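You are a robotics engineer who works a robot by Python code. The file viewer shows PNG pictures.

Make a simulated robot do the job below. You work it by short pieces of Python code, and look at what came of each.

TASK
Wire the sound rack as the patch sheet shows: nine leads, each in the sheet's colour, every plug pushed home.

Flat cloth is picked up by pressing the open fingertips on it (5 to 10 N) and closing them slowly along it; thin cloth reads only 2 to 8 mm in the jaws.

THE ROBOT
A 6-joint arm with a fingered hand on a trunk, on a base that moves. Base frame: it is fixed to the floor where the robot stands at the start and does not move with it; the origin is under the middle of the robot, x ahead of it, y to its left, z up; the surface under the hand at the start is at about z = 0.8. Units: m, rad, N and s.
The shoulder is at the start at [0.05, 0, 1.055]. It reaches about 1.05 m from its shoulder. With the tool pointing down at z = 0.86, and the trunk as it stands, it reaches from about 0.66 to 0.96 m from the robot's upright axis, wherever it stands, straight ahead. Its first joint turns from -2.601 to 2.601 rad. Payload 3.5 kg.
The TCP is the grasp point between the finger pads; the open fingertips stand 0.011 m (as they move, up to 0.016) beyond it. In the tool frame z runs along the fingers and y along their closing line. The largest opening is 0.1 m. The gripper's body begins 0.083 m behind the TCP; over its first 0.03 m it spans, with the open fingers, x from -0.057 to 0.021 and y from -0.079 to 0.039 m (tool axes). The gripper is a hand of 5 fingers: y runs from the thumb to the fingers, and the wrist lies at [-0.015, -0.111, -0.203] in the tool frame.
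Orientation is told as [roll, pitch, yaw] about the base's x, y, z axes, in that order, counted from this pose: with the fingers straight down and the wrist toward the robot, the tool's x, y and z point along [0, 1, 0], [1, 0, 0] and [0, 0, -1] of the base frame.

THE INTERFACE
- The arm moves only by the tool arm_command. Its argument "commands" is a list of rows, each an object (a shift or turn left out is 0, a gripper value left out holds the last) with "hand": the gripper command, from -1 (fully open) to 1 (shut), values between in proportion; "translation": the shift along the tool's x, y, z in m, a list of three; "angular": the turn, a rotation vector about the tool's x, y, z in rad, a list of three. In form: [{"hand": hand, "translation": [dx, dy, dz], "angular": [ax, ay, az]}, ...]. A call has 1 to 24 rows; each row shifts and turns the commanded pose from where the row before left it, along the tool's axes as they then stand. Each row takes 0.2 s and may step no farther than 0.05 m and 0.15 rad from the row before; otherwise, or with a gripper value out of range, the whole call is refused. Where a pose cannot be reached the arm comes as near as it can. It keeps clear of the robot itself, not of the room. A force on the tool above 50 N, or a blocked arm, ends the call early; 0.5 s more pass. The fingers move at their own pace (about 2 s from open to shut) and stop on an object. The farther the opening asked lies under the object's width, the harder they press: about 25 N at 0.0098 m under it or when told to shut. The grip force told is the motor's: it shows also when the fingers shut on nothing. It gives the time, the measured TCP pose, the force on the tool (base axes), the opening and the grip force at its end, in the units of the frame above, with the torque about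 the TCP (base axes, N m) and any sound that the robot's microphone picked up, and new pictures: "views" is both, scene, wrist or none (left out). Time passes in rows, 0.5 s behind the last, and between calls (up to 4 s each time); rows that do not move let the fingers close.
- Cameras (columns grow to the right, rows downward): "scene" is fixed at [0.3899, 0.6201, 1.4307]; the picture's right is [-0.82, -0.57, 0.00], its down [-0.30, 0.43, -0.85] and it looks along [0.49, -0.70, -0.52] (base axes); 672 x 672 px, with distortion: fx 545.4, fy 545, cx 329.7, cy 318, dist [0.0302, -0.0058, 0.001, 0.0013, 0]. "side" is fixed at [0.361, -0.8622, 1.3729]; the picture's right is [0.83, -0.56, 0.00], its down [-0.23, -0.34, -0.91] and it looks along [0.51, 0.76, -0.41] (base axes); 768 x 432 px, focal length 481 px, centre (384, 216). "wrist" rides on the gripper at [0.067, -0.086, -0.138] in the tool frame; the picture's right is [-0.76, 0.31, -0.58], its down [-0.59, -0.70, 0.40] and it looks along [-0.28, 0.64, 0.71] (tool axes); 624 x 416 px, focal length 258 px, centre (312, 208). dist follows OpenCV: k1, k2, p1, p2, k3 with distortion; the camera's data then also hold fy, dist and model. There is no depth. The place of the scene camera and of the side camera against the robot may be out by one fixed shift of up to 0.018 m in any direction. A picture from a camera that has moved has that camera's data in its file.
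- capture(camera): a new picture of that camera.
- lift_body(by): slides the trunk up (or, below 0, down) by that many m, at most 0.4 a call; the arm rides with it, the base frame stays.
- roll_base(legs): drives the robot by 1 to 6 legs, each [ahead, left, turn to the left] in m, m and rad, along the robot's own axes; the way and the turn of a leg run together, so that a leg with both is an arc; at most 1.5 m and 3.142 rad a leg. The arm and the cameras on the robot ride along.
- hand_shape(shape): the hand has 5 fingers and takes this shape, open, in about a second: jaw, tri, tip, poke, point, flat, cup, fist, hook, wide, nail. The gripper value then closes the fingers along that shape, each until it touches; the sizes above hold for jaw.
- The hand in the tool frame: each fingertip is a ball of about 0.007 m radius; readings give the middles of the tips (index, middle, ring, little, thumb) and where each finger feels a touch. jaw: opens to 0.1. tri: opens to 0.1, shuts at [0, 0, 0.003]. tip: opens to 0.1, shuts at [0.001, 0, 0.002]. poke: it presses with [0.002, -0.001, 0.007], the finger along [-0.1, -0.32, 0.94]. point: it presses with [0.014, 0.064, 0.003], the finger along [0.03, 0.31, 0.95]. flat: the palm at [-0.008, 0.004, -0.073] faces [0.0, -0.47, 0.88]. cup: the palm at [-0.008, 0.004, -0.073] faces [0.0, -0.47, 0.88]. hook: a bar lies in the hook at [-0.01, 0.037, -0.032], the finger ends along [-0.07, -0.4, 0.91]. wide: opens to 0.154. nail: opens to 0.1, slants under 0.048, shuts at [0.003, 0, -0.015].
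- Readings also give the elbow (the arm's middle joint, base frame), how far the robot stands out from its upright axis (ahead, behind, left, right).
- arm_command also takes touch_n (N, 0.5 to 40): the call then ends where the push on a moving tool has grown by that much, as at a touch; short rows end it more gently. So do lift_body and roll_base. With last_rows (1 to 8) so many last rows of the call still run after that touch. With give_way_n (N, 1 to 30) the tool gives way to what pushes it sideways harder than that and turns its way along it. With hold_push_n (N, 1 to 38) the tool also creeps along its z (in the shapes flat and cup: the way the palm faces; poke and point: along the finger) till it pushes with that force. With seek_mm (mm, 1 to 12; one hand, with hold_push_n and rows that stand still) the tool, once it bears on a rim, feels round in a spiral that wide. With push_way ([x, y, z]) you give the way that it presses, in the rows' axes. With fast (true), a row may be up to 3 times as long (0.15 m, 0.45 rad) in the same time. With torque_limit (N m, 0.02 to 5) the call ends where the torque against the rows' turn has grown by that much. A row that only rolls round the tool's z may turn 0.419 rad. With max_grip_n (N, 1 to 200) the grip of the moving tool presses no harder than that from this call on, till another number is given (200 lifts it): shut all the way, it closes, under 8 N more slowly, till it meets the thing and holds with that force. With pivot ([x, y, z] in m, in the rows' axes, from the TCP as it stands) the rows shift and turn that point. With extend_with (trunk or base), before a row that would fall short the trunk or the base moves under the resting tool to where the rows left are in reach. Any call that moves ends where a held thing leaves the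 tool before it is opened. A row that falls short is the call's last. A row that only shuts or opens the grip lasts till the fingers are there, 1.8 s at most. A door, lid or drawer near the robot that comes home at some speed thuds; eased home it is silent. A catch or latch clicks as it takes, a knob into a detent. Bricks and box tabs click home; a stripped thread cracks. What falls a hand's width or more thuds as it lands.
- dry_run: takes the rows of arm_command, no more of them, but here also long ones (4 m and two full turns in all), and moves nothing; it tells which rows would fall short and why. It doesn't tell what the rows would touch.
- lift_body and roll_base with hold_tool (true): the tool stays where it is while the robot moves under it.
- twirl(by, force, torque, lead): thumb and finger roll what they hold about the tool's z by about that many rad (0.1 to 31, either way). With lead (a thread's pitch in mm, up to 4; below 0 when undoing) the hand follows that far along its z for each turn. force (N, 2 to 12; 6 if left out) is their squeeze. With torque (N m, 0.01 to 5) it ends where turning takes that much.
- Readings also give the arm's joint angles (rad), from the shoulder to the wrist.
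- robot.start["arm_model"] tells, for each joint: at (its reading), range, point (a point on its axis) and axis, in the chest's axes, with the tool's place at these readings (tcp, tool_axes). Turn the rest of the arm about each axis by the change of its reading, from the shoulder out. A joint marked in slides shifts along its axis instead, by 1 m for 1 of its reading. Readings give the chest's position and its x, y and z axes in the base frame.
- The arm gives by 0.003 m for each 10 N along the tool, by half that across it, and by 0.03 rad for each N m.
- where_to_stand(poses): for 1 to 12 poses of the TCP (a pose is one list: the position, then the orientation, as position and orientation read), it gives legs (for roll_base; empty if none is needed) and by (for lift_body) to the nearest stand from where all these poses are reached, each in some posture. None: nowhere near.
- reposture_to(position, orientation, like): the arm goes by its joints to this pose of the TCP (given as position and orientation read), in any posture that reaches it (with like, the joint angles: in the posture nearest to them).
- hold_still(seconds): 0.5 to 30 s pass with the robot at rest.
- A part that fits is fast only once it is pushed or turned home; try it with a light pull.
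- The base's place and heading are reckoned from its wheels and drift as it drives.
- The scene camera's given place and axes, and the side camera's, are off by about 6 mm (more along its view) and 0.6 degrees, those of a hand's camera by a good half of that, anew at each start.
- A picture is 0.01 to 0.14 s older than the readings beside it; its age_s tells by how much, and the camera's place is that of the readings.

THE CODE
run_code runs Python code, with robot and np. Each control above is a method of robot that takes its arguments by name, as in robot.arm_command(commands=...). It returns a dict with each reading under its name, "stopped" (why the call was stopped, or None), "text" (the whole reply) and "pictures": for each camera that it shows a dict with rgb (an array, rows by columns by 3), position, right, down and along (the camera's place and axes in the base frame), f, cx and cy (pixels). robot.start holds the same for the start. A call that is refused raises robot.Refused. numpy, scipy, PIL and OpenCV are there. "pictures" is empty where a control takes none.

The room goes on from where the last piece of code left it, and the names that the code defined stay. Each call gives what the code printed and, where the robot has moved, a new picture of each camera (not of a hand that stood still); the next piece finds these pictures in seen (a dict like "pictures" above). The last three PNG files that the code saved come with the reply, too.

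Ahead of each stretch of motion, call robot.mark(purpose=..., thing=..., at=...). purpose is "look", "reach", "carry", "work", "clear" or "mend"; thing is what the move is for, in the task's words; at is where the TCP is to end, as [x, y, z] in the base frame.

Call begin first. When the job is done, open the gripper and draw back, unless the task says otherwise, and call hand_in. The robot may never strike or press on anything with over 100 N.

Request:
begin()

```text
The code runs in /workdir/runs/start0.
time: 0.0
position: [0.7202, -0.1894, 1.2702]
orientation: [0.0, 0.0, 0.0]
contact_force: [-0.2, 0.3, 0.3]
wrist_torque: [-0.03, 0.0, -0.01]
opening: 0.1
finger_force: 0.0
shape: jaw
fingertips: [[0.006, 0.0546, -0.0002], [-0.0113, 0.0566, 0.004], [-0.0277, 0.0569, 0.0003], [-0.0427, 0.0529, -0.0208], [-0.0006, -0.0577, 0.003]]
joint angles: [0.353, 2.185, 0.0, 0.246, 0.209, -1.569, -0.286]
elbow: [0.5291, -0.1771, 1.4175]
trunk travel left (down, up): [-0.55, 0.16]
robot x, y, heading: [-0.0014, 0.0005, -0.001]
stands out: [0.79, 0.31, 0.31, 0.31]
chest position: [0.0014, 0.0008, 1.0537]
chest axes: [[1.0, 0.0, -0.0008], [0.0, 1.0, -0.0002], [0.0008, 0.0002, 1.0]]
at 0 s; pictures: scene, wrist, side
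```

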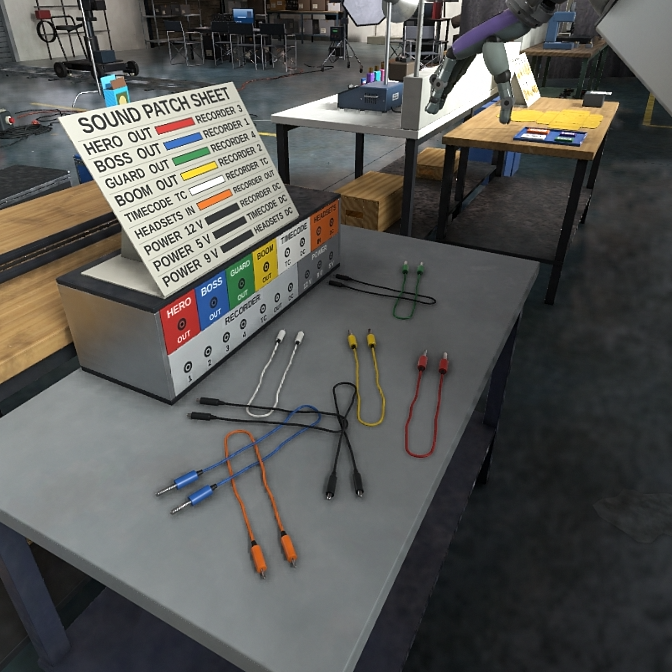

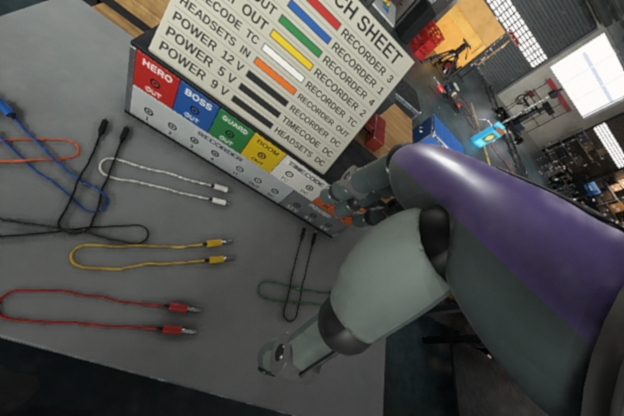

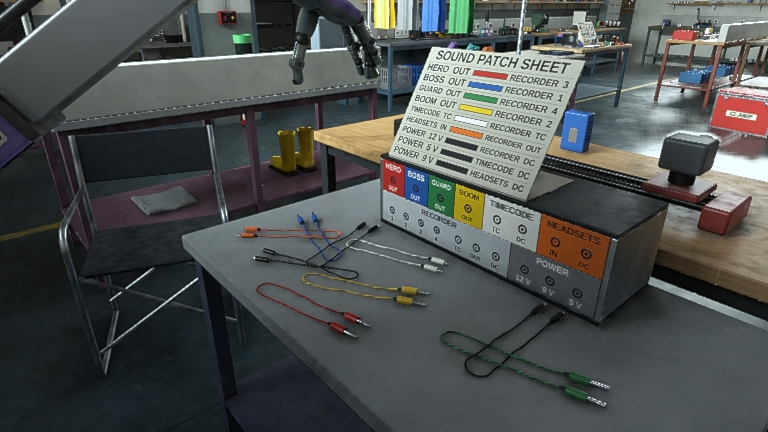

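```python
import os, json
from PIL import Image
print(os.getcwd(), os.listdir('.'))
S=robot.start
for k,v in S.items():
    if k not in('pictures','text'): print(k, v)
for k,p in S['pictures'].items():
    print(k,{a:(b if a!='rgb' else b.shape) for a,b in p.items()})
def crop(img,box,scale,name):
    im=Image.fromarray(img).crop(box)
    im=im.resize((int(im.width*scale),int(im.height*scale)),Image.LANCZOS)
    im.save(name)
P0=S['pictures']
crop(P0['scene']['rgb'],(40,70,360,410),3.5,'a.png')
crop(P0['side']['rgb'],(370,30,680,330),3.8,'b.png')
crop(P0['scene']['rgb'],(140,240,480,600),3.3,'c.png')
print([m for m in dir(robot) if not m.startswith('_')])
```

```text
/workdir/runs/start0 ['now.json', '.link', '.new', '.mark', '.shown', 'printed.txt', 'pics']
stopped None
time 0.0
position [0.7202, -0.1894, 1.2702]
orientation [0.0, 0.0, 0.0]
contact_force [-0.2, 0.3, 0.3]
wrist_torque [-0.03, 0.0, -0.01]
opening 0.1
finger_force 0.0
shape jaw
fingertips [[0.006, 0.0546, -0.0002], [-0.0113, 0.0566, 0.004], [-0.0277, 0.0569, 0.0003], [-0.0427, 0.0529, -0.0208], [-0.0006, -0.0577, 0.003]]
joint angles [0.353, 2.185, 0.0, 0.246, 0.209, -1.569, -0.286]
elbow [0.5291, -0.1771, 1.4175]
trunk travel left (down, up) [-0.55, 0.16]
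robot x, y, heading [-0.0014, 0.0005, -0.001]
stands out [0.79, 0.31, 0.31, 0.31]
chest position [0.0014, 0.0008, 1.0537]
chest axes [[1.0, 0.0, -0.0008], [0.0, 1.0, -0.0002], [0.0008, 0.0002, 1.0]]
arm_model {'at': [0.35203, 2.18445, 0.0, 0.24557, 0.20909, -1.56888, -0.28588], 'range': [[-2.56563, 2.56563], [0.66323, 2.40855], [0.0, 0.0], [0.0, 0.33161], [-2.86234, 2.86234], [-2.00713, 2.00713], [-3.00197, 3.00197]], 'point': [[0.0493, -0.0002, -0.1296], [0.0492, -0.0002, 0.0004], [0.3253, -0.1017, 0.2079], [0.529, -0.1767, 0.361], [0.529, -0.1767, 0.361], [0.6057, -0.2049, 0.4186], [0.6449, -0.2049, 0.3667]], 'axis': [[0.0008, 0.0002, -1.0], [-0.3449, -0.9386, -0.0004], [0.0, 0.0, 0.0], [0.7669, -0.2821, 0.5764], [0.7669, -0.2821, 0.5764], [-0.2251, -0.9594, -0.17], [0.6024, 0.0001, -0.7982]], 'slides': [False, False, False, True, False, False, False], 'tcp': [0.7171, -0.1898, 0.2158], 'tool_axes': [[0.0001, 1.0, 0.0002], [1.0, -0.0001, 0.0008], [0.0008, 0.0002, -1.0]]}
scene {'position': array([0.3899, 0.6201, 1.4307]), 'right': array([-0.8187, -0.5742,  0.    ]), 'down': array([-0.2988,  0.4259, -0.854 ]), 'along': array([ 0.4904, -0.6992, -0.5203]), 'f': 545.4, 'cx': 329.7, 'cy': 318.0, 'fy': 545.0, 'dist': array([ 0.0302, -0.0058,  0.001 ,  0.0013,  0.    ]), 'model': 'radial', 'age_s': 0.079, 'rgb': (672, 672, 3)}
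wrist {'position': array([ 0.6329, -0.1215,  1.4065]), 'right': array([ 0.3076, -0.7566,  0.577 ]), 'down': array([-0.7036, -0.5892, -0.3974]), 'along': array([ 0.6406, -0.2837, -0.7135]), 'f': 257.6, 'cx': 312.0, 'cy': 208.0, 'age_s': 0.092, 'rgb': (416, 624, 3)}
side {'position': array([ 0.361 , -0.8622,  1.3729]), 'right': array([ 0.8291, -0.559 ,  0.    ]), 'down': array([-0.2291, -0.3397, -0.9122]), 'along': array([ 0.51  ,  0.7563, -0.4097]), 'f': 480.8, 'cx': 384.0, 'cy': 216.0, 'age_s': 0.09, 'rgb': (432, 768, 3)}
['Refused', 'start']
at 0 s; pictures: a.png, b.png, c.png
```

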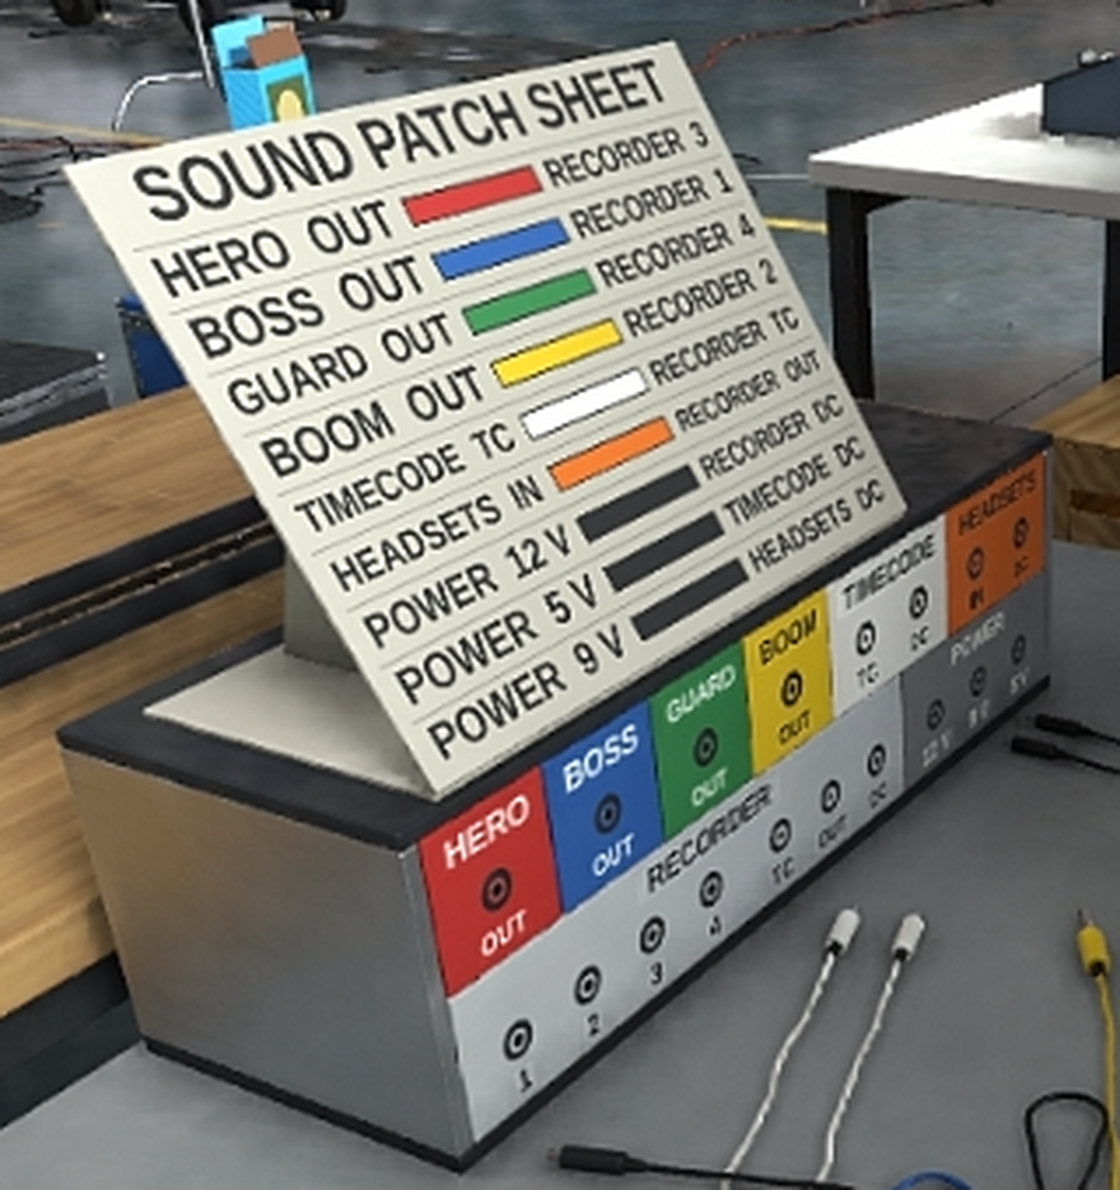

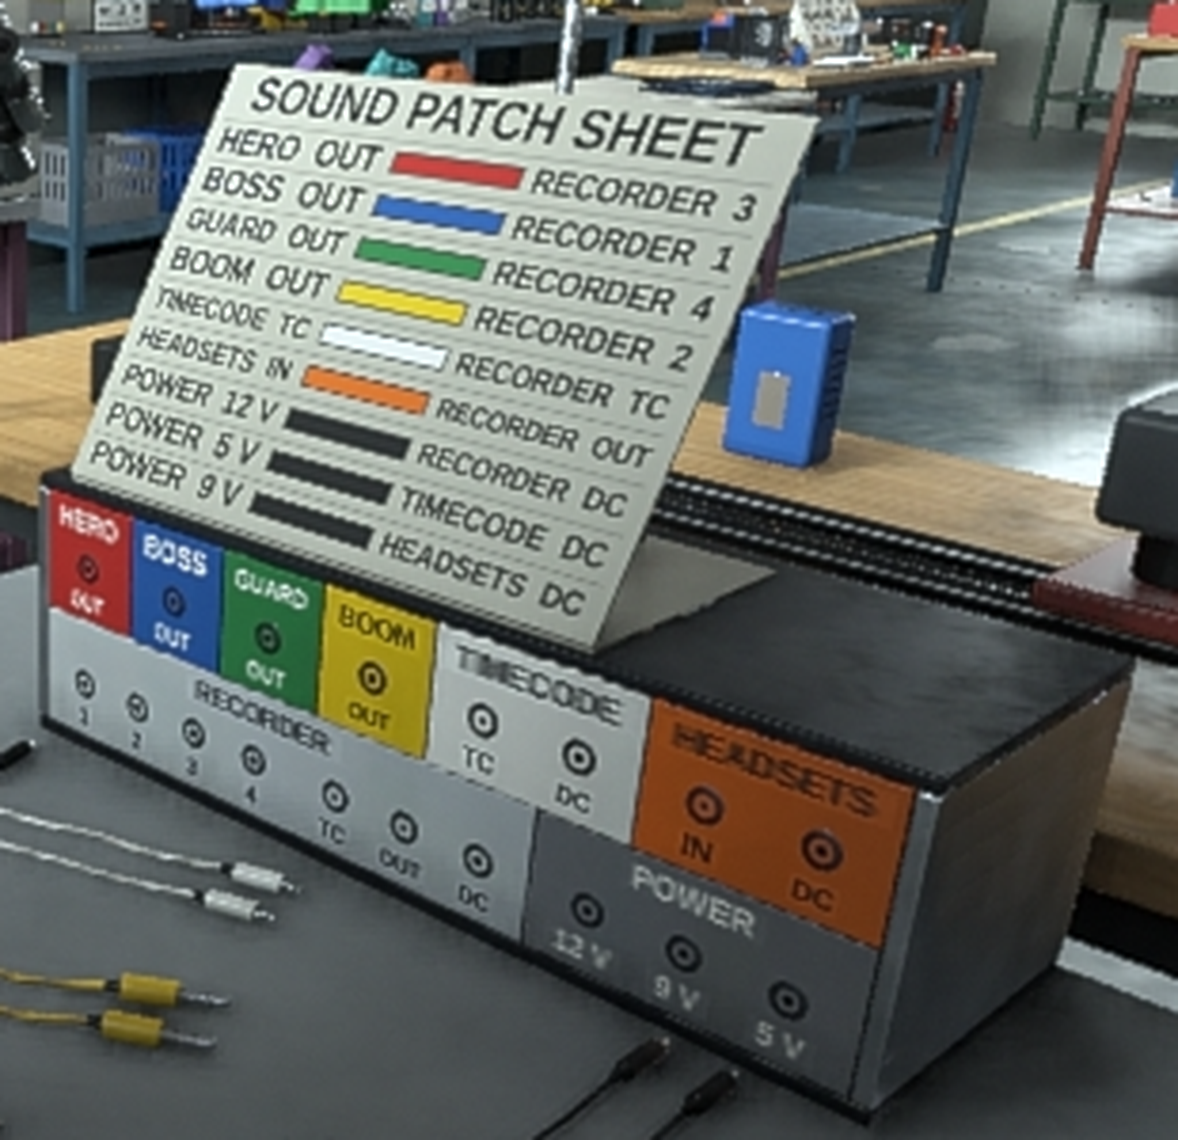

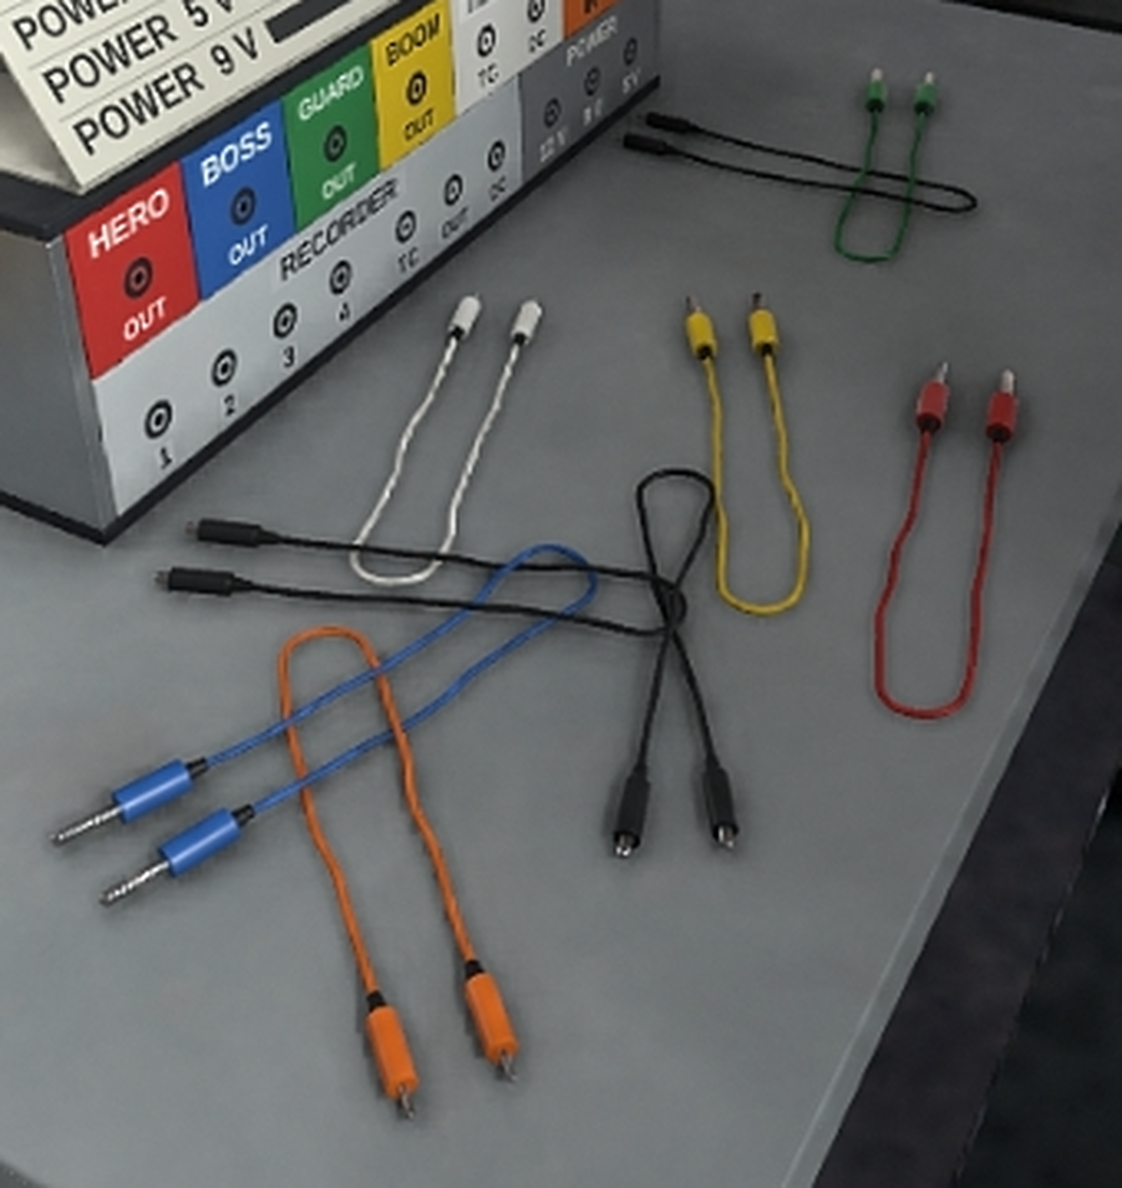

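```python
import cv2, time
def avgcap(cam,n=6):
    ims=[]
    for i in range(n):
        r=robot.capture(camera=cam)
        p=r['pictures'][cam]; ims.append(p['rgb'].astype(float))
    p=dict(p); p['rgb']=np.clip(np.mean(ims,0),0,255).round().astype(np.uint8); p['std']=np.std(ims,0).mean()
    return p
t=time.time()
A={c:avgcap(c) for c in ('scene','side','wrist')}
print(time.time()-t,[A[c]['std'] for c in A])
r=robot.capture(camera='scene'); print(r['text'], r.keys())
crop(A['side']['rgb'],(220,190,470,360),5,'a.png')
crop(A['side']['rgb'],(420,280,640,420),5.5,'b.png')
crop(A['wrist']['rgb'],(0,60,360,360),3.5,'c.png')
```

```text
10.337782144546509 [np.float64(0.6869160145643255), np.float64(0.6616693319452188), np.float64(4.444803860309083)]
taken dict_keys(['stopped', 'text', 'taken', 'pictures'])
at 0 s; pictures: a.png, b.png, c.png
```

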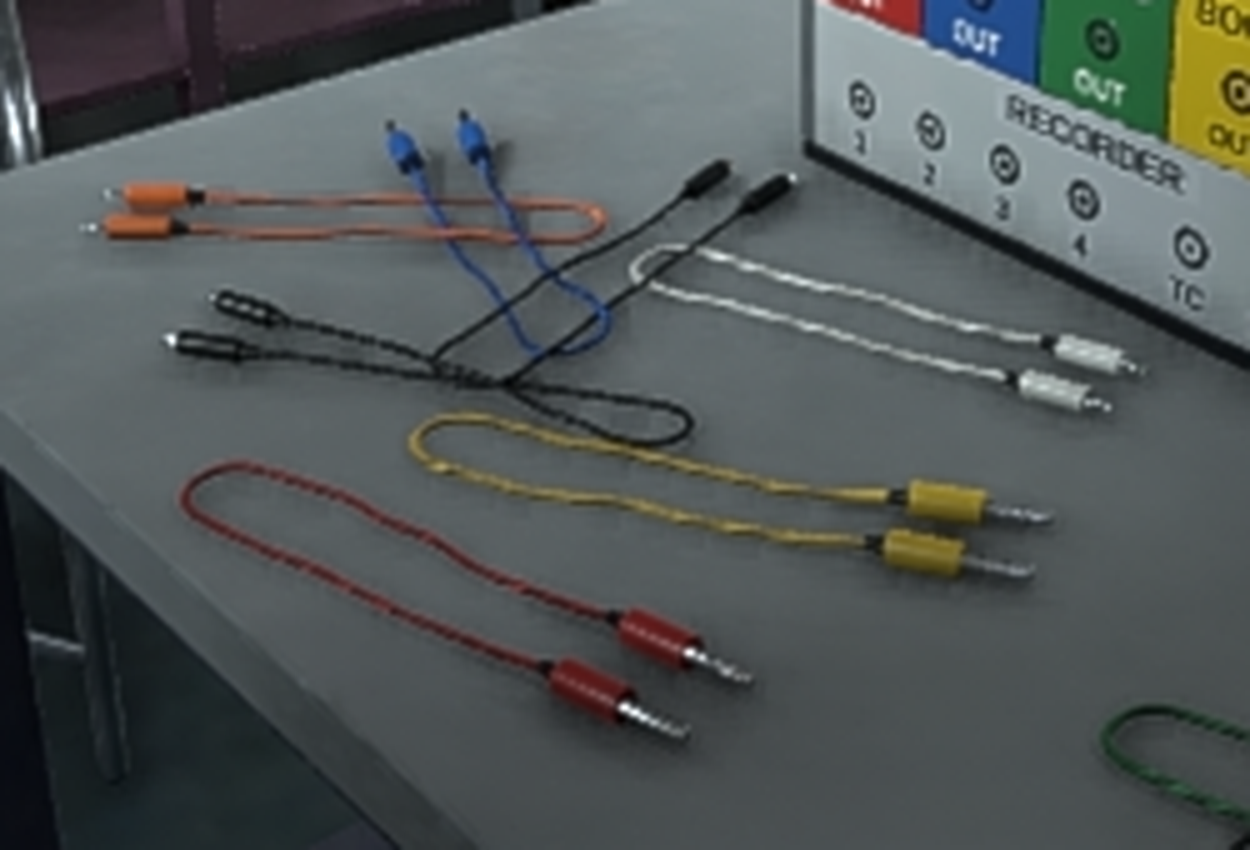

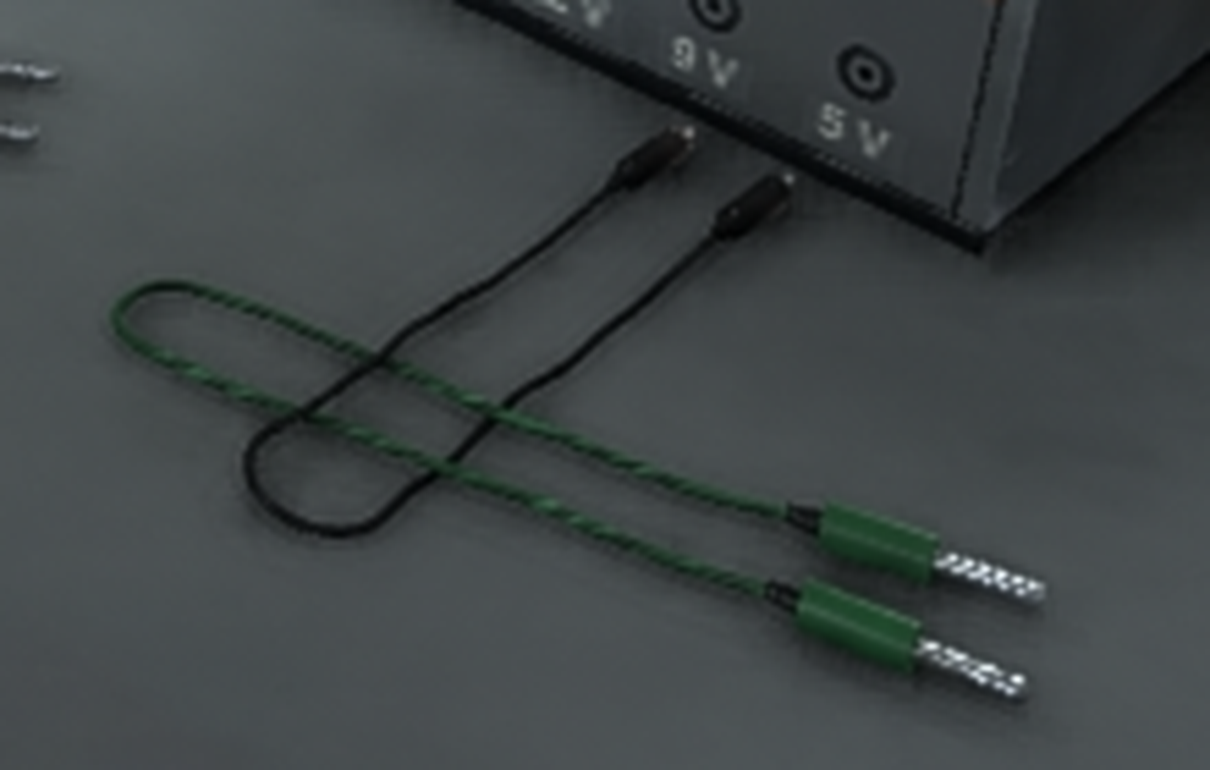

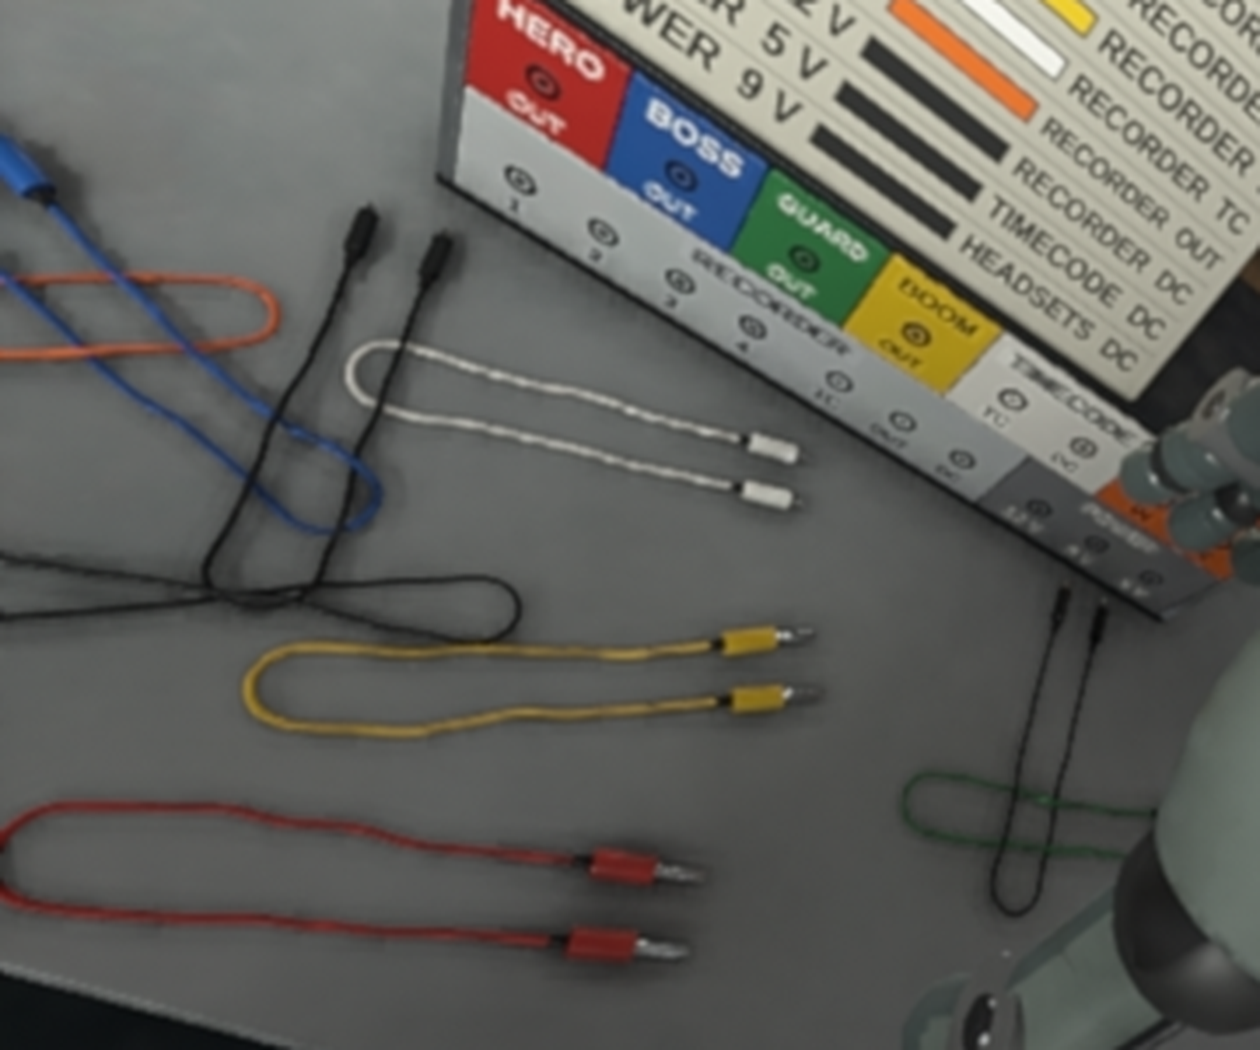

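```python
from scipy.spatial.transform import Rotation as Rot
from scipy.optimize import least_squares
np.set_printoptions(precision=4,suppress=True,linewidth=160)
def camR(p):
    M=np.array([p['right'],p['down'],p['along']],float)
    U,_,Vt=np.linalg.svd(M); return U@Vt
def proj(p,X):
    X=np.atleast_2d(X).astype(float); q=(X-p['position'])@camR(p).T
    x=q[:,0]/q[:,2]; y=q[:,1]/q[:,2]
    if 'dist' in p:
        k1,k2,p1,p2,k3=p['dist']; r2=x*x+y*y; k=1+k1*r2+k2*r2*r2+k3*r2**3
        x,y=x*k+2*p1*x*y+p2*(r2+2*x*x), y*k+p1*(r2+2*y*y)+2*p2*x*y
    return np.stack([p['f']*x+p['cx'],p.get('fy',p['f'])*y+p['cy']],1)
def ray(p,uv):
    x=(uv[0]-p['cx'])/p['f']; y=(uv[1]-p['cy'])/p.get('fy',p['f'])
    if 'dist' in p:
        k1,k2,p1,p2,k3=p['dist']; xd,yd=x,y
        for i in range(15):
            r2=x*x+y*y; k=1+k1*r2+k2*r2*r2+k3*r2**3
            x,y=(xd-2*p1*x*y-p2*(r2+2*x*x))/k,(yd-p1*(r2+2*y*y)-2*p2*x*y)/k
    d=camR(p).T@np.array([x,y,1.]); return d/np.linalg.norm(d)
def onz(p,uv,z):
    d=ray(p,uv); return p['position']+d*(z-p['position'][2])/d[2]
def tri(obs):
    Am=np.zeros((3,3)); b=np.zeros(3)
    for p,uv in obs:
        d=ray(p,uv); M=np.eye(3)-np.outer(d,d); Am+=M; b+=M@p['position']
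    return np.linalg.solve(Am,b)
names=['HERO','BOSS','GUARD','BOOM','TC_TC','TC_DC','HS_IN','HS_DC','R1','R2','R3','R4','R_TC','R_OUT','R_DC','P12','P9','P5']
sc=[(497,889),(608,813),(706,747),(792,689),(866,638),(918,603),(976,564),(1020,533),(518,1040),(588,985),(652,935),(711,889),(781,834),(831,796),(877,760),(935,714),(978,681),(1018,649)]
sd=[(88,568),(174,601),(268,638),(372,678),(483,720),(579,757),(705,805),(822,850),(86,684),(138,708),(194,733),(254,760),(335,796),(404,828),(478,861),(587,910),(683,953),(788,1000)]
wr=[(543,82),(681,176),(804,259),(916,334),(1013,400),(1083,447),None,None,(520,181),(603,233),(680,283),(753,328),(838,382),(902,421),(962,459),(1039,508),(1096,543),(1150,577)]
# pixel convention: continuous coords, the picture's corner at (0,0)
OB={'scene':[np.array([40+a/3.5,70+b/3.5]) for a,b in sc],'side':[np.array([370+a/3.8,30+b/3.8]) for a,b in sd],'wrist':[None if w is None else np.array([w[0]/3.5,60+w[1]/3.5]) for w in wr]}
for i,n in enumerate(names):
    X=tri([(A[c],OB[c][i]) for c in A if OB[c][i] is not None])
    print(n,X,[ (proj(A[c],X)[0]-OB[c][i]).round(1) for c in A if OB[c][i] is not None])
```

```text
HERO [1.0513 0.1206 0.9407] [array([-2.1, -1.2]), array([-0.5, -0.4]), array([0.3, 2.5])]
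BOSS [1.0617 0.0358 0.9402] [array([-1.9, -1.1]), array([-0.5, -0.2]), array([0.2, 2. ])]
GUARD [ 1.0717 -0.0487  0.9397] [array([-1.9, -1.1]), array([-0.6, -0.2]), array([0.1, 1.9])]
BOOM [ 1.082  -0.1333  0.9393] [array([-1.7, -1.3]), array([-0.4,  0. ]), array([-0.2,  1.7])]
TC_TC [ 1.0914 -0.2147  0.9394] [array([-1.5, -1.3]), array([-0.5,  0.3]), array([-0.3,  1.4])]
TC_DC [ 1.0995 -0.2782  0.9388] [array([-1.4, -1.5]), array([-0.4,  0.5]), array([-0.4,  1.2])]
HS_IN [ 1.1066 -0.3547  0.938 ] [array([-0.6, -1.3]), array([-0.9,  1.5])]
HS_DC [ 1.1145 -0.418   0.938 ] [array([-0.5, -1.2]), array([-0.9,  1.5])]
R1 [1.0516 0.123  0.8511] [array([-2.1, -1.1]), array([-0.6, -0.2]), array([0.4, 2. ])]
R2 [1.0579 0.068  0.8512] [array([-1.9, -1.1]), array([-0.5, -0.2]), array([0.2, 1.8])]
R3 [1.0642 0.013  0.851 ] [array([-1.6, -1. ]), array([-0.5,  0. ]), array([0.1, 1.4])]
R4 [ 1.0712 -0.0418  0.8507] [array([-1.7, -1.1]), array([-0.5,  0.1]), array([0. , 1.4])]
R_TC [ 1.0787 -0.1114  0.8513] [array([-1.6, -1. ]), array([-0.7,  0.1]), array([0.2, 1.3])]
R_OUT [ 1.0857 -0.1663  0.8507] [array([-1.7, -1.1]), array([-0.6,  0.1]), array([-0.1,  1.4])]
R_DC [ 1.0924 -0.2211  0.8505] [array([-1.6, -1.2]), array([-0.6,  0.3]), array([-0.2,  1.2])]
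P12 [ 1.1011 -0.2959  0.8505] [array([-1.2, -1.2]), array([-0.4,  0.6]), array([-0.3,  0.9])]
P9 [ 1.1086 -0.3553  0.8502] [array([-1.3, -1.4]), array([-0.5,  0.7]), array([-0.4,  0.9])]
P5 [ 1.116  -0.4151  0.8502] [array([-1.2, -1.3]), array([-0.5,  0.8]), array([-0.4,  0.8])]
at 0 s; pictures: none, as the robot has not moved
```

```python
def sheet(items,name,cols=3,scale=10,half=20,grid=True):
    tiles=[]
    for img,(u,v),lab in items:
        u0=int(round(u))-half; v0=int(round(v))-half
        im=Image.fromarray(img).crop((u0,v0,u0+2*half,v0+2*half)).resize((2*half*scale,2*half*scale),Image.BICUBIC)
        a=np.array(im)
        if grid:
            for k in range(2*half+1):
                if (u0+k)%10==0:
                    cv2.line(a,(k*scale,0),(k*scale,8),(255,255,0),1); cv2.putText(a,str(u0+k),(k*scale+2,18),0,0.4,(255,255,0),1)
                if (v0+k)%10==0:
                    cv2.line(a,(0,k*scale),(8,k*scale),(255,255,0),1); cv2.putText(a,str(v0+k),(2,k*scale-2),0,0.4,(255,255,0),1)
        cv2.putText(a,lab,(40,a.shape[0]-6),0,0.5,(0,255,255),1)
        tiles.append(a)
    while len(tiles)%cols: tiles.append(np.zeros_like(tiles[0]))
    Image.fromarray(np.vstack([np.hstack(tiles[i:i+cols]) for i in range(0,len(tiles),cols)])).save(name)
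def gam(img,g=0.7): return (255*(img/255.)**g).astype(np.uint8)
s=gam(A['scene']['rgb']); d=gam(A['side']['rgb'])
sheet([(s,(188,492),'blue'),(s,(274,555),'orange'),(s,(345,485),'blackB'),(s,(207,409),'blackA'),(s,(291,339),'white'),(s,(362,340),'yellow'),(s,(433,362),'red'),(s,(413,268),'green'),(s,(341,280),'blackC')],'a.png',half=36,scale=6)
sheet([(d,(307,220),'blue'),(d,(250,232),'orange'),(d,(266,255),'blackB'),(d,(368,227),'blackA'),(d,(435,265),'white'),(d,(412,296),'yellow'),(d,(350,325),'red'),(d,(585,388),'green'),(d,(548,313),'blackC')],'b.png',half=27,scale=8)
```

```text
at 0 s; pictures: a.png, b.png
```

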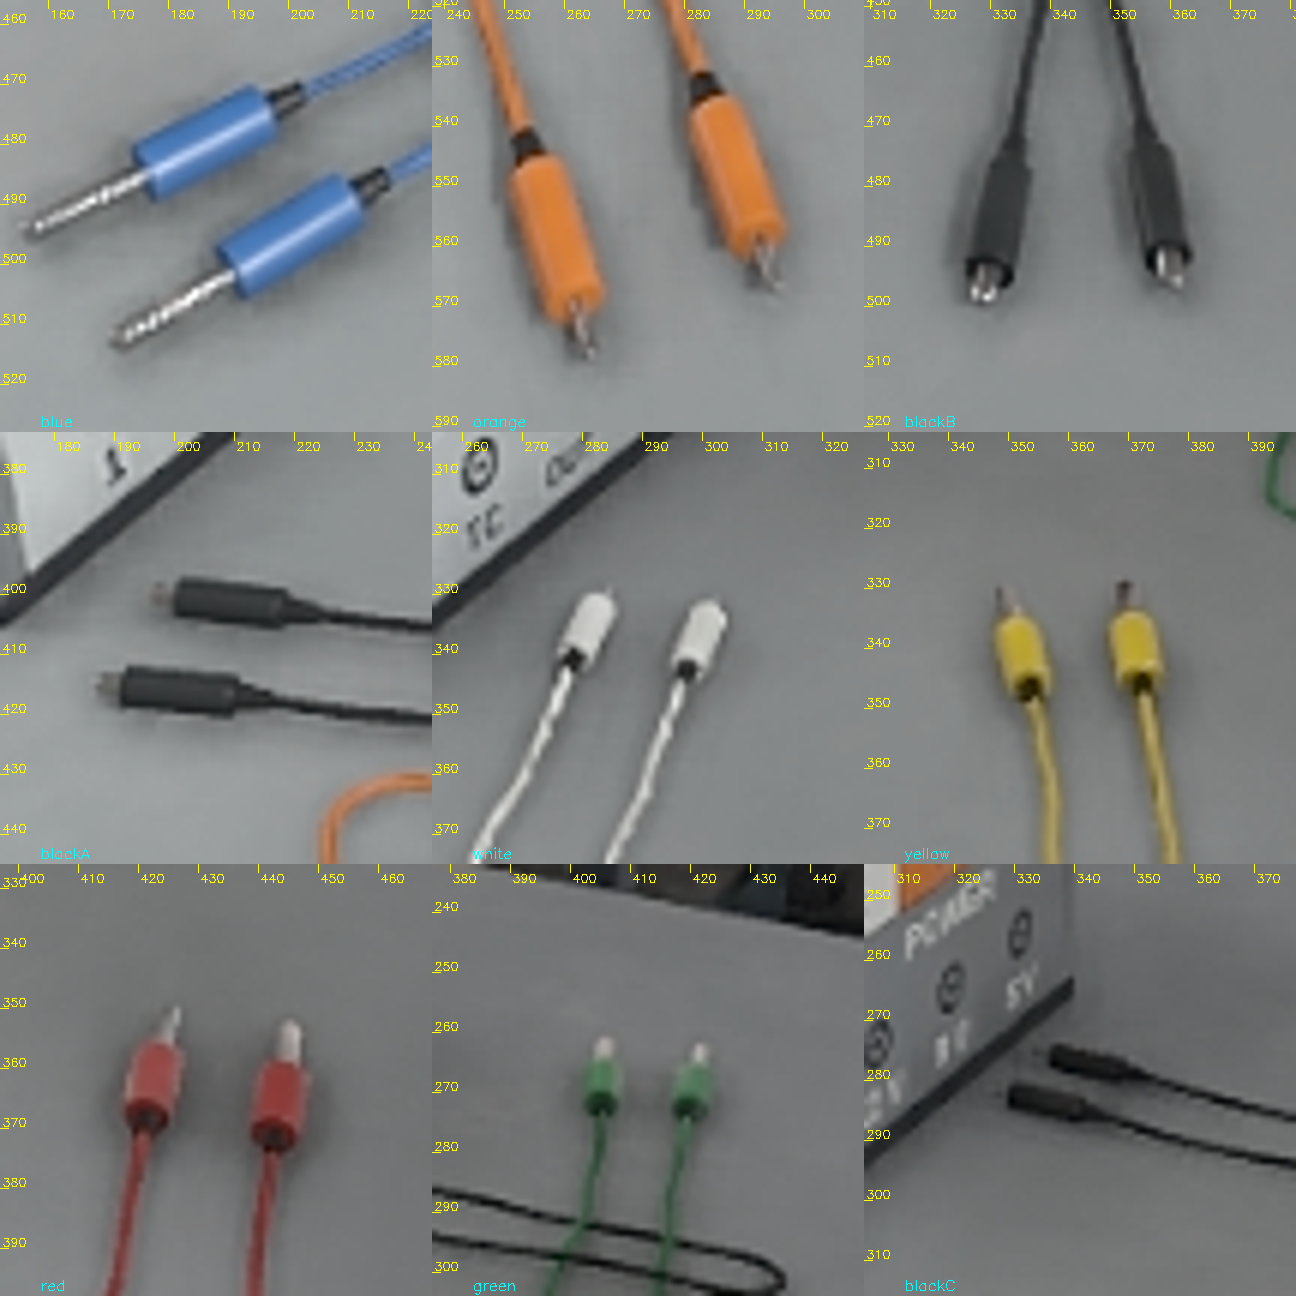

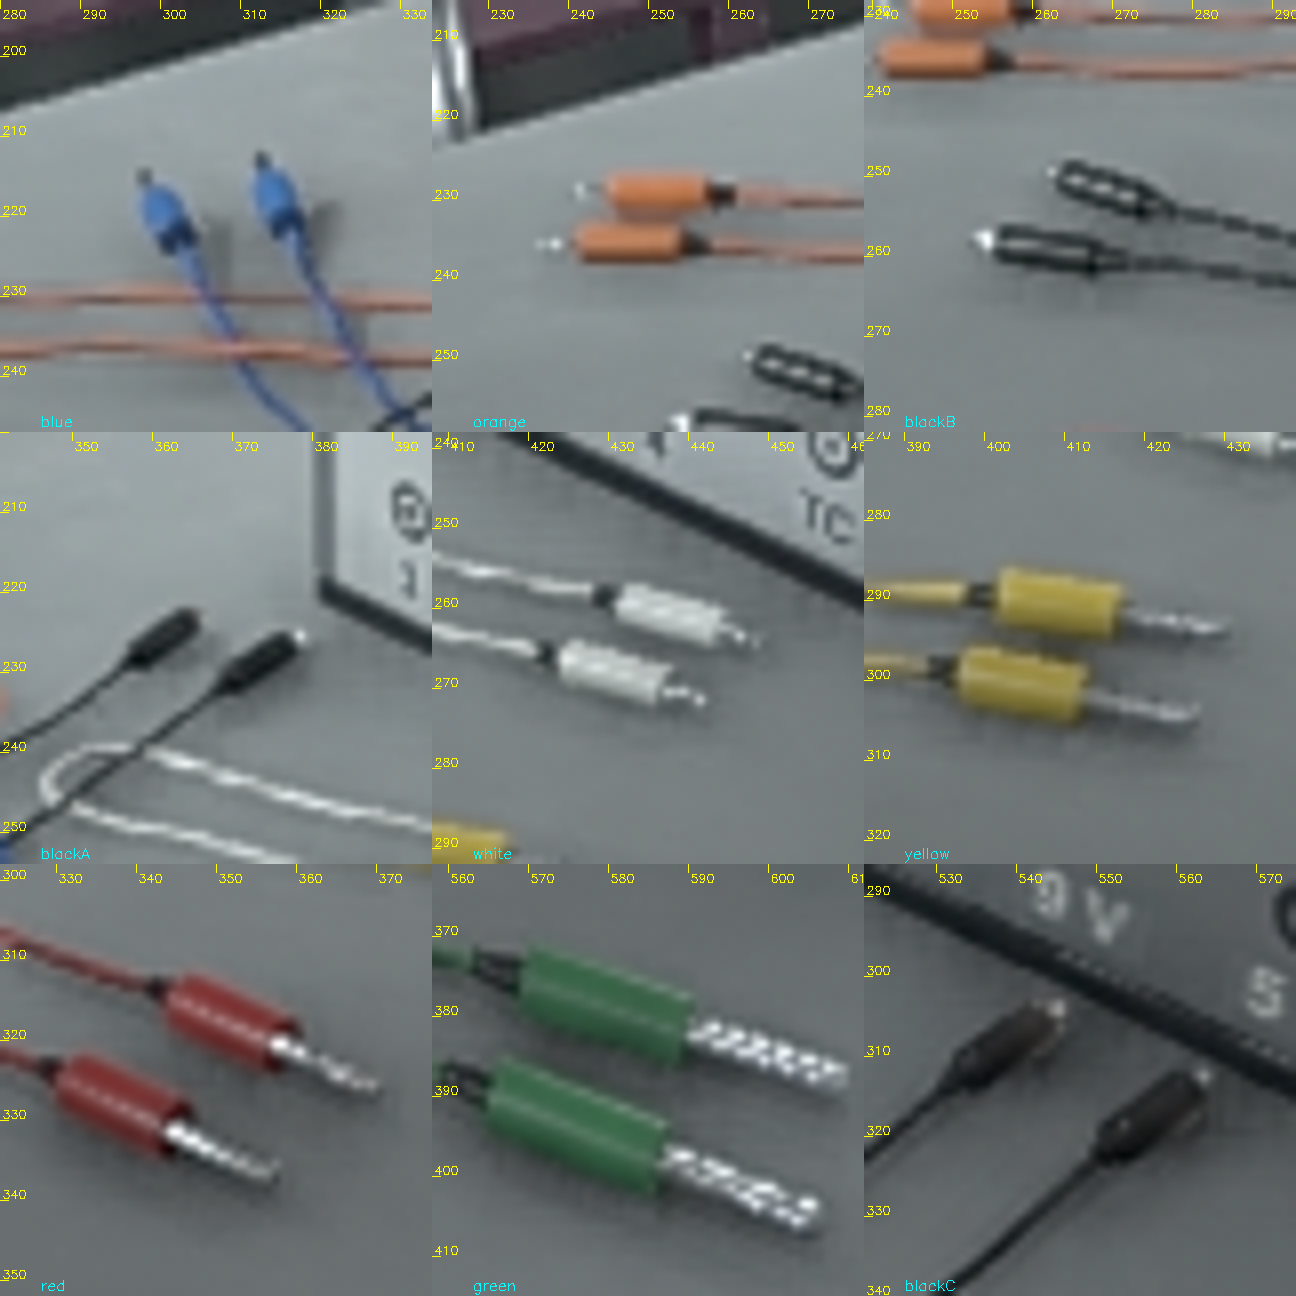

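```python
cs={'blue':(188,492),'orange':(274,555),'blackB':(345,485),'blackA':(207,409),'white':(291,339),'yellow':(362,340),'red':(433,362),'green':(413,268),'blackC':(341,280)}
cd={'blue':(307,220),'orange':(250,232),'blackB':(266,255),'blackA':(368,227),'white':(435,265),'yellow':(412,296),'red':(350,325),'green':(585,388),'blackC':(548,313)}
raw={
'blue1':[(22,232),(303,95),(262,155),(293,232)],'blue2':[(110,345),(387,180),(143,173),(183,247)],
'orange1':[(590,358),(523,133),(570,190),(735,196)],'orange2':[(775,288),(700,72),(537,243),(708,245)],
'blackB1':[(982,297),(1016,135),(1045,170),(1175,210)],'blackB2':[(1174,282),(1143,125),(973,238),(1128,263)],
'blackA1':[(152,595),(322,612),(305,635),(218,688)],'blackA2':[(98,685),(272,700),(205,612),(125,668)],
'white1':[(608,588),(570,668),(760,642),(593,595)],'white2':[(720,597),(685,678),(706,700),(536,652)],
'yellow1':[(1003,590),(1032,697),(1227,628),(965,594)],'yellow2':[(1123,585),(1144,690),(1198,713),(927,668)],
'red1':[(174,1010),(145,1130),(378,1087),(145,987)],'red2':[(291,1024),(272,1148),(278,1172),(35,1066)],
'green1':[(604,1040),(600,1112),(848,1078),(473,965)],'green2':[(701,1047),(688,1117),(820,1215),(440,1078)],
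'blackC1':[(1033,1053),(1143,1074),(1208,1075),(1092,1162)],'blackC2':[(990,1093),(1105,1114),(1062,1008),(945,1075)]}
PO={}
for k,v in raw.items():
    c=k[:-1]
    f=lambda q,cc,h,s:np.array([cc[0]-h+(q[0]%432)/s,cc[1]-h+(q[1]%432)/s])
    PO[k]={'scene':[f(v[0],cs[c],36,6),f(v[1],cs[c],36,6)],'side':[f(v[2],cd[c],27,8),f(v[3],cd[c],27,8)]}
wraw={'white1':[(810,457),(740,438)],'white2':[(804,502),(733,486)],'yellow1':[(816,633),(713,645)],'yellow2':[(822,693),(718,701)],'red1':[(706,877),(574,860)],'red2':[(690,950),(550,940)]}
for k,v in wraw.items(): PO[k]['wrist']=[np.array([w[0]/3.5,60+w[1]/3.5]) for w in v]
def adj(p,x):
    q=dict(p); Rm=Rot.from_rotvec(x[3:6]).as_matrix(); M=camR(p)@Rm.T
    q['position']=p['position']+x[:3]; q['right'],q['down'],q['along']=M; return q
keys=list(PO)
def unpack(x):
    C={c:adj(A[c],x[6*i:6*i+6]) for i,c in enumerate(['scene','side','wrist'])}
    x0,yaw,zu,zl=x[18:22]; us=x[22:40]
    n=np.array([np.cos(yaw),np.sin(yaw),0]); t=np.array([-n[1],n[0],0])
    SK=np.array([n*x0+t*us[i]+[0,0,zu if i<8 else zl] for i in range(18)])
    zt=x[40]; pl=x[41:].reshape(-1,2,2)
    return C,SK,zt,pl
rad=lambda k:0.0075 if k[:-1] in('red','blue','green','yellow') else 0.006
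def res(x):
    C,SK,zt,pl=unpack(x); r=[]
    for c in C:
        idx=[i for i in range(18) if OB[c][i] is not None]
        r+=list(((proj(C[c],SK[idx])-np.array([OB[c][i] for i in idx]))/0.3).ravel())
    for j,k in enumerate(keys):
        X=np.c_[pl[j],[zt+rad(k)]*2]
        for c in PO[k]: r+=list(((proj(C[c],X)-np.array(PO[k][c]))/0.7).ravel())
    r+=list(x[0:3]/0.009)+list(x[3:6]/0.007)+list(x[6:9]/0.009)+list(x[9:12]/0.007)+list(x[12:15]/0.0025)+list(x[15:18]/0.004)
    return np.array(r)
x0=np.r_[np.zeros(18),1.058,0.118,0.94,0.85,np.zeros(18),0.8,np.array([[onz(A['scene'],uv,0.807)[:2] for uv in PO[k]['scene']] for k in keys]).ravel()]
sol=least_squares(res,x0,loss='soft_l1'); X0=sol.x
C,SK,zt,pl=unpack(X0)
print(np.sqrt(np.mean(sol.fun**2))); print(X0[:18].reshape(3,6)); print(X0[18:22],zt); print(X0[22:40])
for n,s_ in zip(names,SK): print(n,s_)
for k,q in zip(keys,pl):
    v=q[0]-q[1]; print(k,'tip',q[0],'tail',q[1],'len %.4f ang %.1f'%(np.linalg.norm(v),np.degrees(np.arctan2(v[1],v[0]))))
# top view of the table
def topview(p,z,xr=(0.45,1.25),yr=(-0.75,0.55),ppm=1000):
    xs=np.arange(xr[1],xr[0],-1/ppm); ys=np.arange(yr[1],yr[0],-1/ppm)
    XX,YY=np.meshgrid(xs,ys,indexing='ij'); uv=proj(p,np.c_[XX.ravel(),YY.ravel(),np.full(XX.size,z)])-0.5
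    im=cv2.remap(gam(p['rgb'],0.75),uv[:,0].reshape(XX.shape).astype(np.float32),uv[:,1].reshape(XX.shape).astype(np.float32),cv2.INTER_CUBIC)
    for x in np.arange(np.ceil(xr[0]*10)/10,xr[1],0.1):
        r_=int((xr[1]-x)*ppm); cv2.putText(im,'%.1f'%x,(2,r_),0,0.45,(255,255,0),1)
        for y in np.arange(np.ceil(yr[0]*10)/10,yr[1],0.1):
            c_=int((yr[1]-y)*ppm); cv2.drawMarker(im,(c_,r_),(0,255,255),0,6); cv2.putText(im,'%.1f'%y,(c_,12),0,0.45,(255,255,0),1)
    return im
Image.fromarray(topview(C['scene'],zt+0.003)).save('a.png');Image.fromarray(topview(C['side'],zt+0.003)).save('b.png')
```

```text
0.41508368156855585
[[ 0.0031  0.0042 -0.0013 -0.0056 -0.0064 -0.0017]
 [-0.0017  0.0036  0.0007  0.0027 -0.0035 -0.0004]
 [-0.0001 -0.0006  0.     -0.0011 -0.0014  0.0019]]
[1.0581 0.1183 0.9461 0.8581] 0.8065171889936538
[-0.0033 -0.0884 -0.1733 -0.2581 -0.3397 -0.4033 -0.4794 -0.5431 -0.0011 -0.0564 -0.1114 -0.1665 -0.2364 -0.2913 -0.3463 -0.4211 -0.4807 -0.5407]
HERO [1.0511 0.1216 0.9461]
BOSS [1.0611 0.0371 0.9461]
GUARD [ 1.0711 -0.0472  0.9461]
BOOM [ 1.0811 -0.1315  0.9461]
TC_TC [ 1.0908 -0.2124  0.9461]
TC_DC [ 1.0983 -0.2756  0.9461]
HS_IN [ 1.1072 -0.3511  0.9461]
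HS_DC [ 1.1148 -0.4144  0.9461]
R1 [1.0508 0.1238 0.8581]
R2 [1.0573 0.0689 0.8581]
R3 [1.0638 0.0143 0.8581]
R4 [ 1.0703 -0.0405  0.8581]
R_TC [ 1.0786 -0.1099  0.8581]
R_OUT [ 1.0851 -0.1644  0.8581]
R_DC [ 1.0915 -0.219   0.8581]
P12 [ 1.1004 -0.2933  0.8581]
P9 [ 1.1074 -0.3524  0.8581]
P5 [ 1.1145 -0.412   0.8581]
blue1 tip [0.9069 0.3237] tail [0.8841 0.2557] len 0.0718 ang 71.5
blue2 tip [0.8643 0.3338] tail [0.8471 0.2635] len 0.0724 ang 76.2
orange1 tip [0.6956 0.3331] tail [0.7419 0.3014] len 0.0561 ang 145.7
orange2 tip [0.6741 0.2994] tail [0.7201 0.2676] len 0.0559 ang 145.3
blackB1 tip [0.7008 0.1885] tail [0.7232 0.1421] len 0.0515 ang 115.8
blackB2 tip [0.6663 0.1587] tail [0.6992 0.1209] len 0.0501 ang 131.0
blackA1 tip [1.018 0.143] tail [0.9705 0.1212] len 0.0523 ang 24.6
blackA2 tip [1.0006 0.1795] tail [0.955  0.1564] len 0.0511 ang 26.9
white1 tip [ 1.0383 -0.1274] tail [ 1.0158 -0.0795] len 0.0529 ang -64.9
white2 tip [ 1.0024 -0.1446] tail [ 0.9799 -0.0971] len 0.0525 ang -64.7
yellow1 tip [ 0.9213 -0.2018] tail [ 0.875  -0.1499] len 0.0696 ang -48.2
yellow2 tip [ 0.8884 -0.2282] tail [ 0.8459 -0.1734] len 0.0693 ang -52.3
red1 tip [ 0.755  -0.2256] tail [ 0.731  -0.1587] len 0.0711 ang -70.2
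red2 tip [ 0.7191 -0.2395] tail [ 0.6937 -0.1724] len 0.0717 ang -69.3
green1 tip [ 0.9863 -0.573 ] tail [ 0.9526 -0.5102] len 0.0712 ang -61.8
green2 tip [ 0.9489 -0.5911] tail [ 0.9201 -0.5271] len 0.0702 ang -65.8
blackC1 tip [ 1.0998 -0.4005] tail [ 1.0481 -0.4072] len 0.0522 ang 7.4
blackC2 tip [ 1.0938 -0.3608] tail [ 1.0426 -0.3669] len 0.0515 ang 6.7
at 0 s; pictures: a.png, b.png
```

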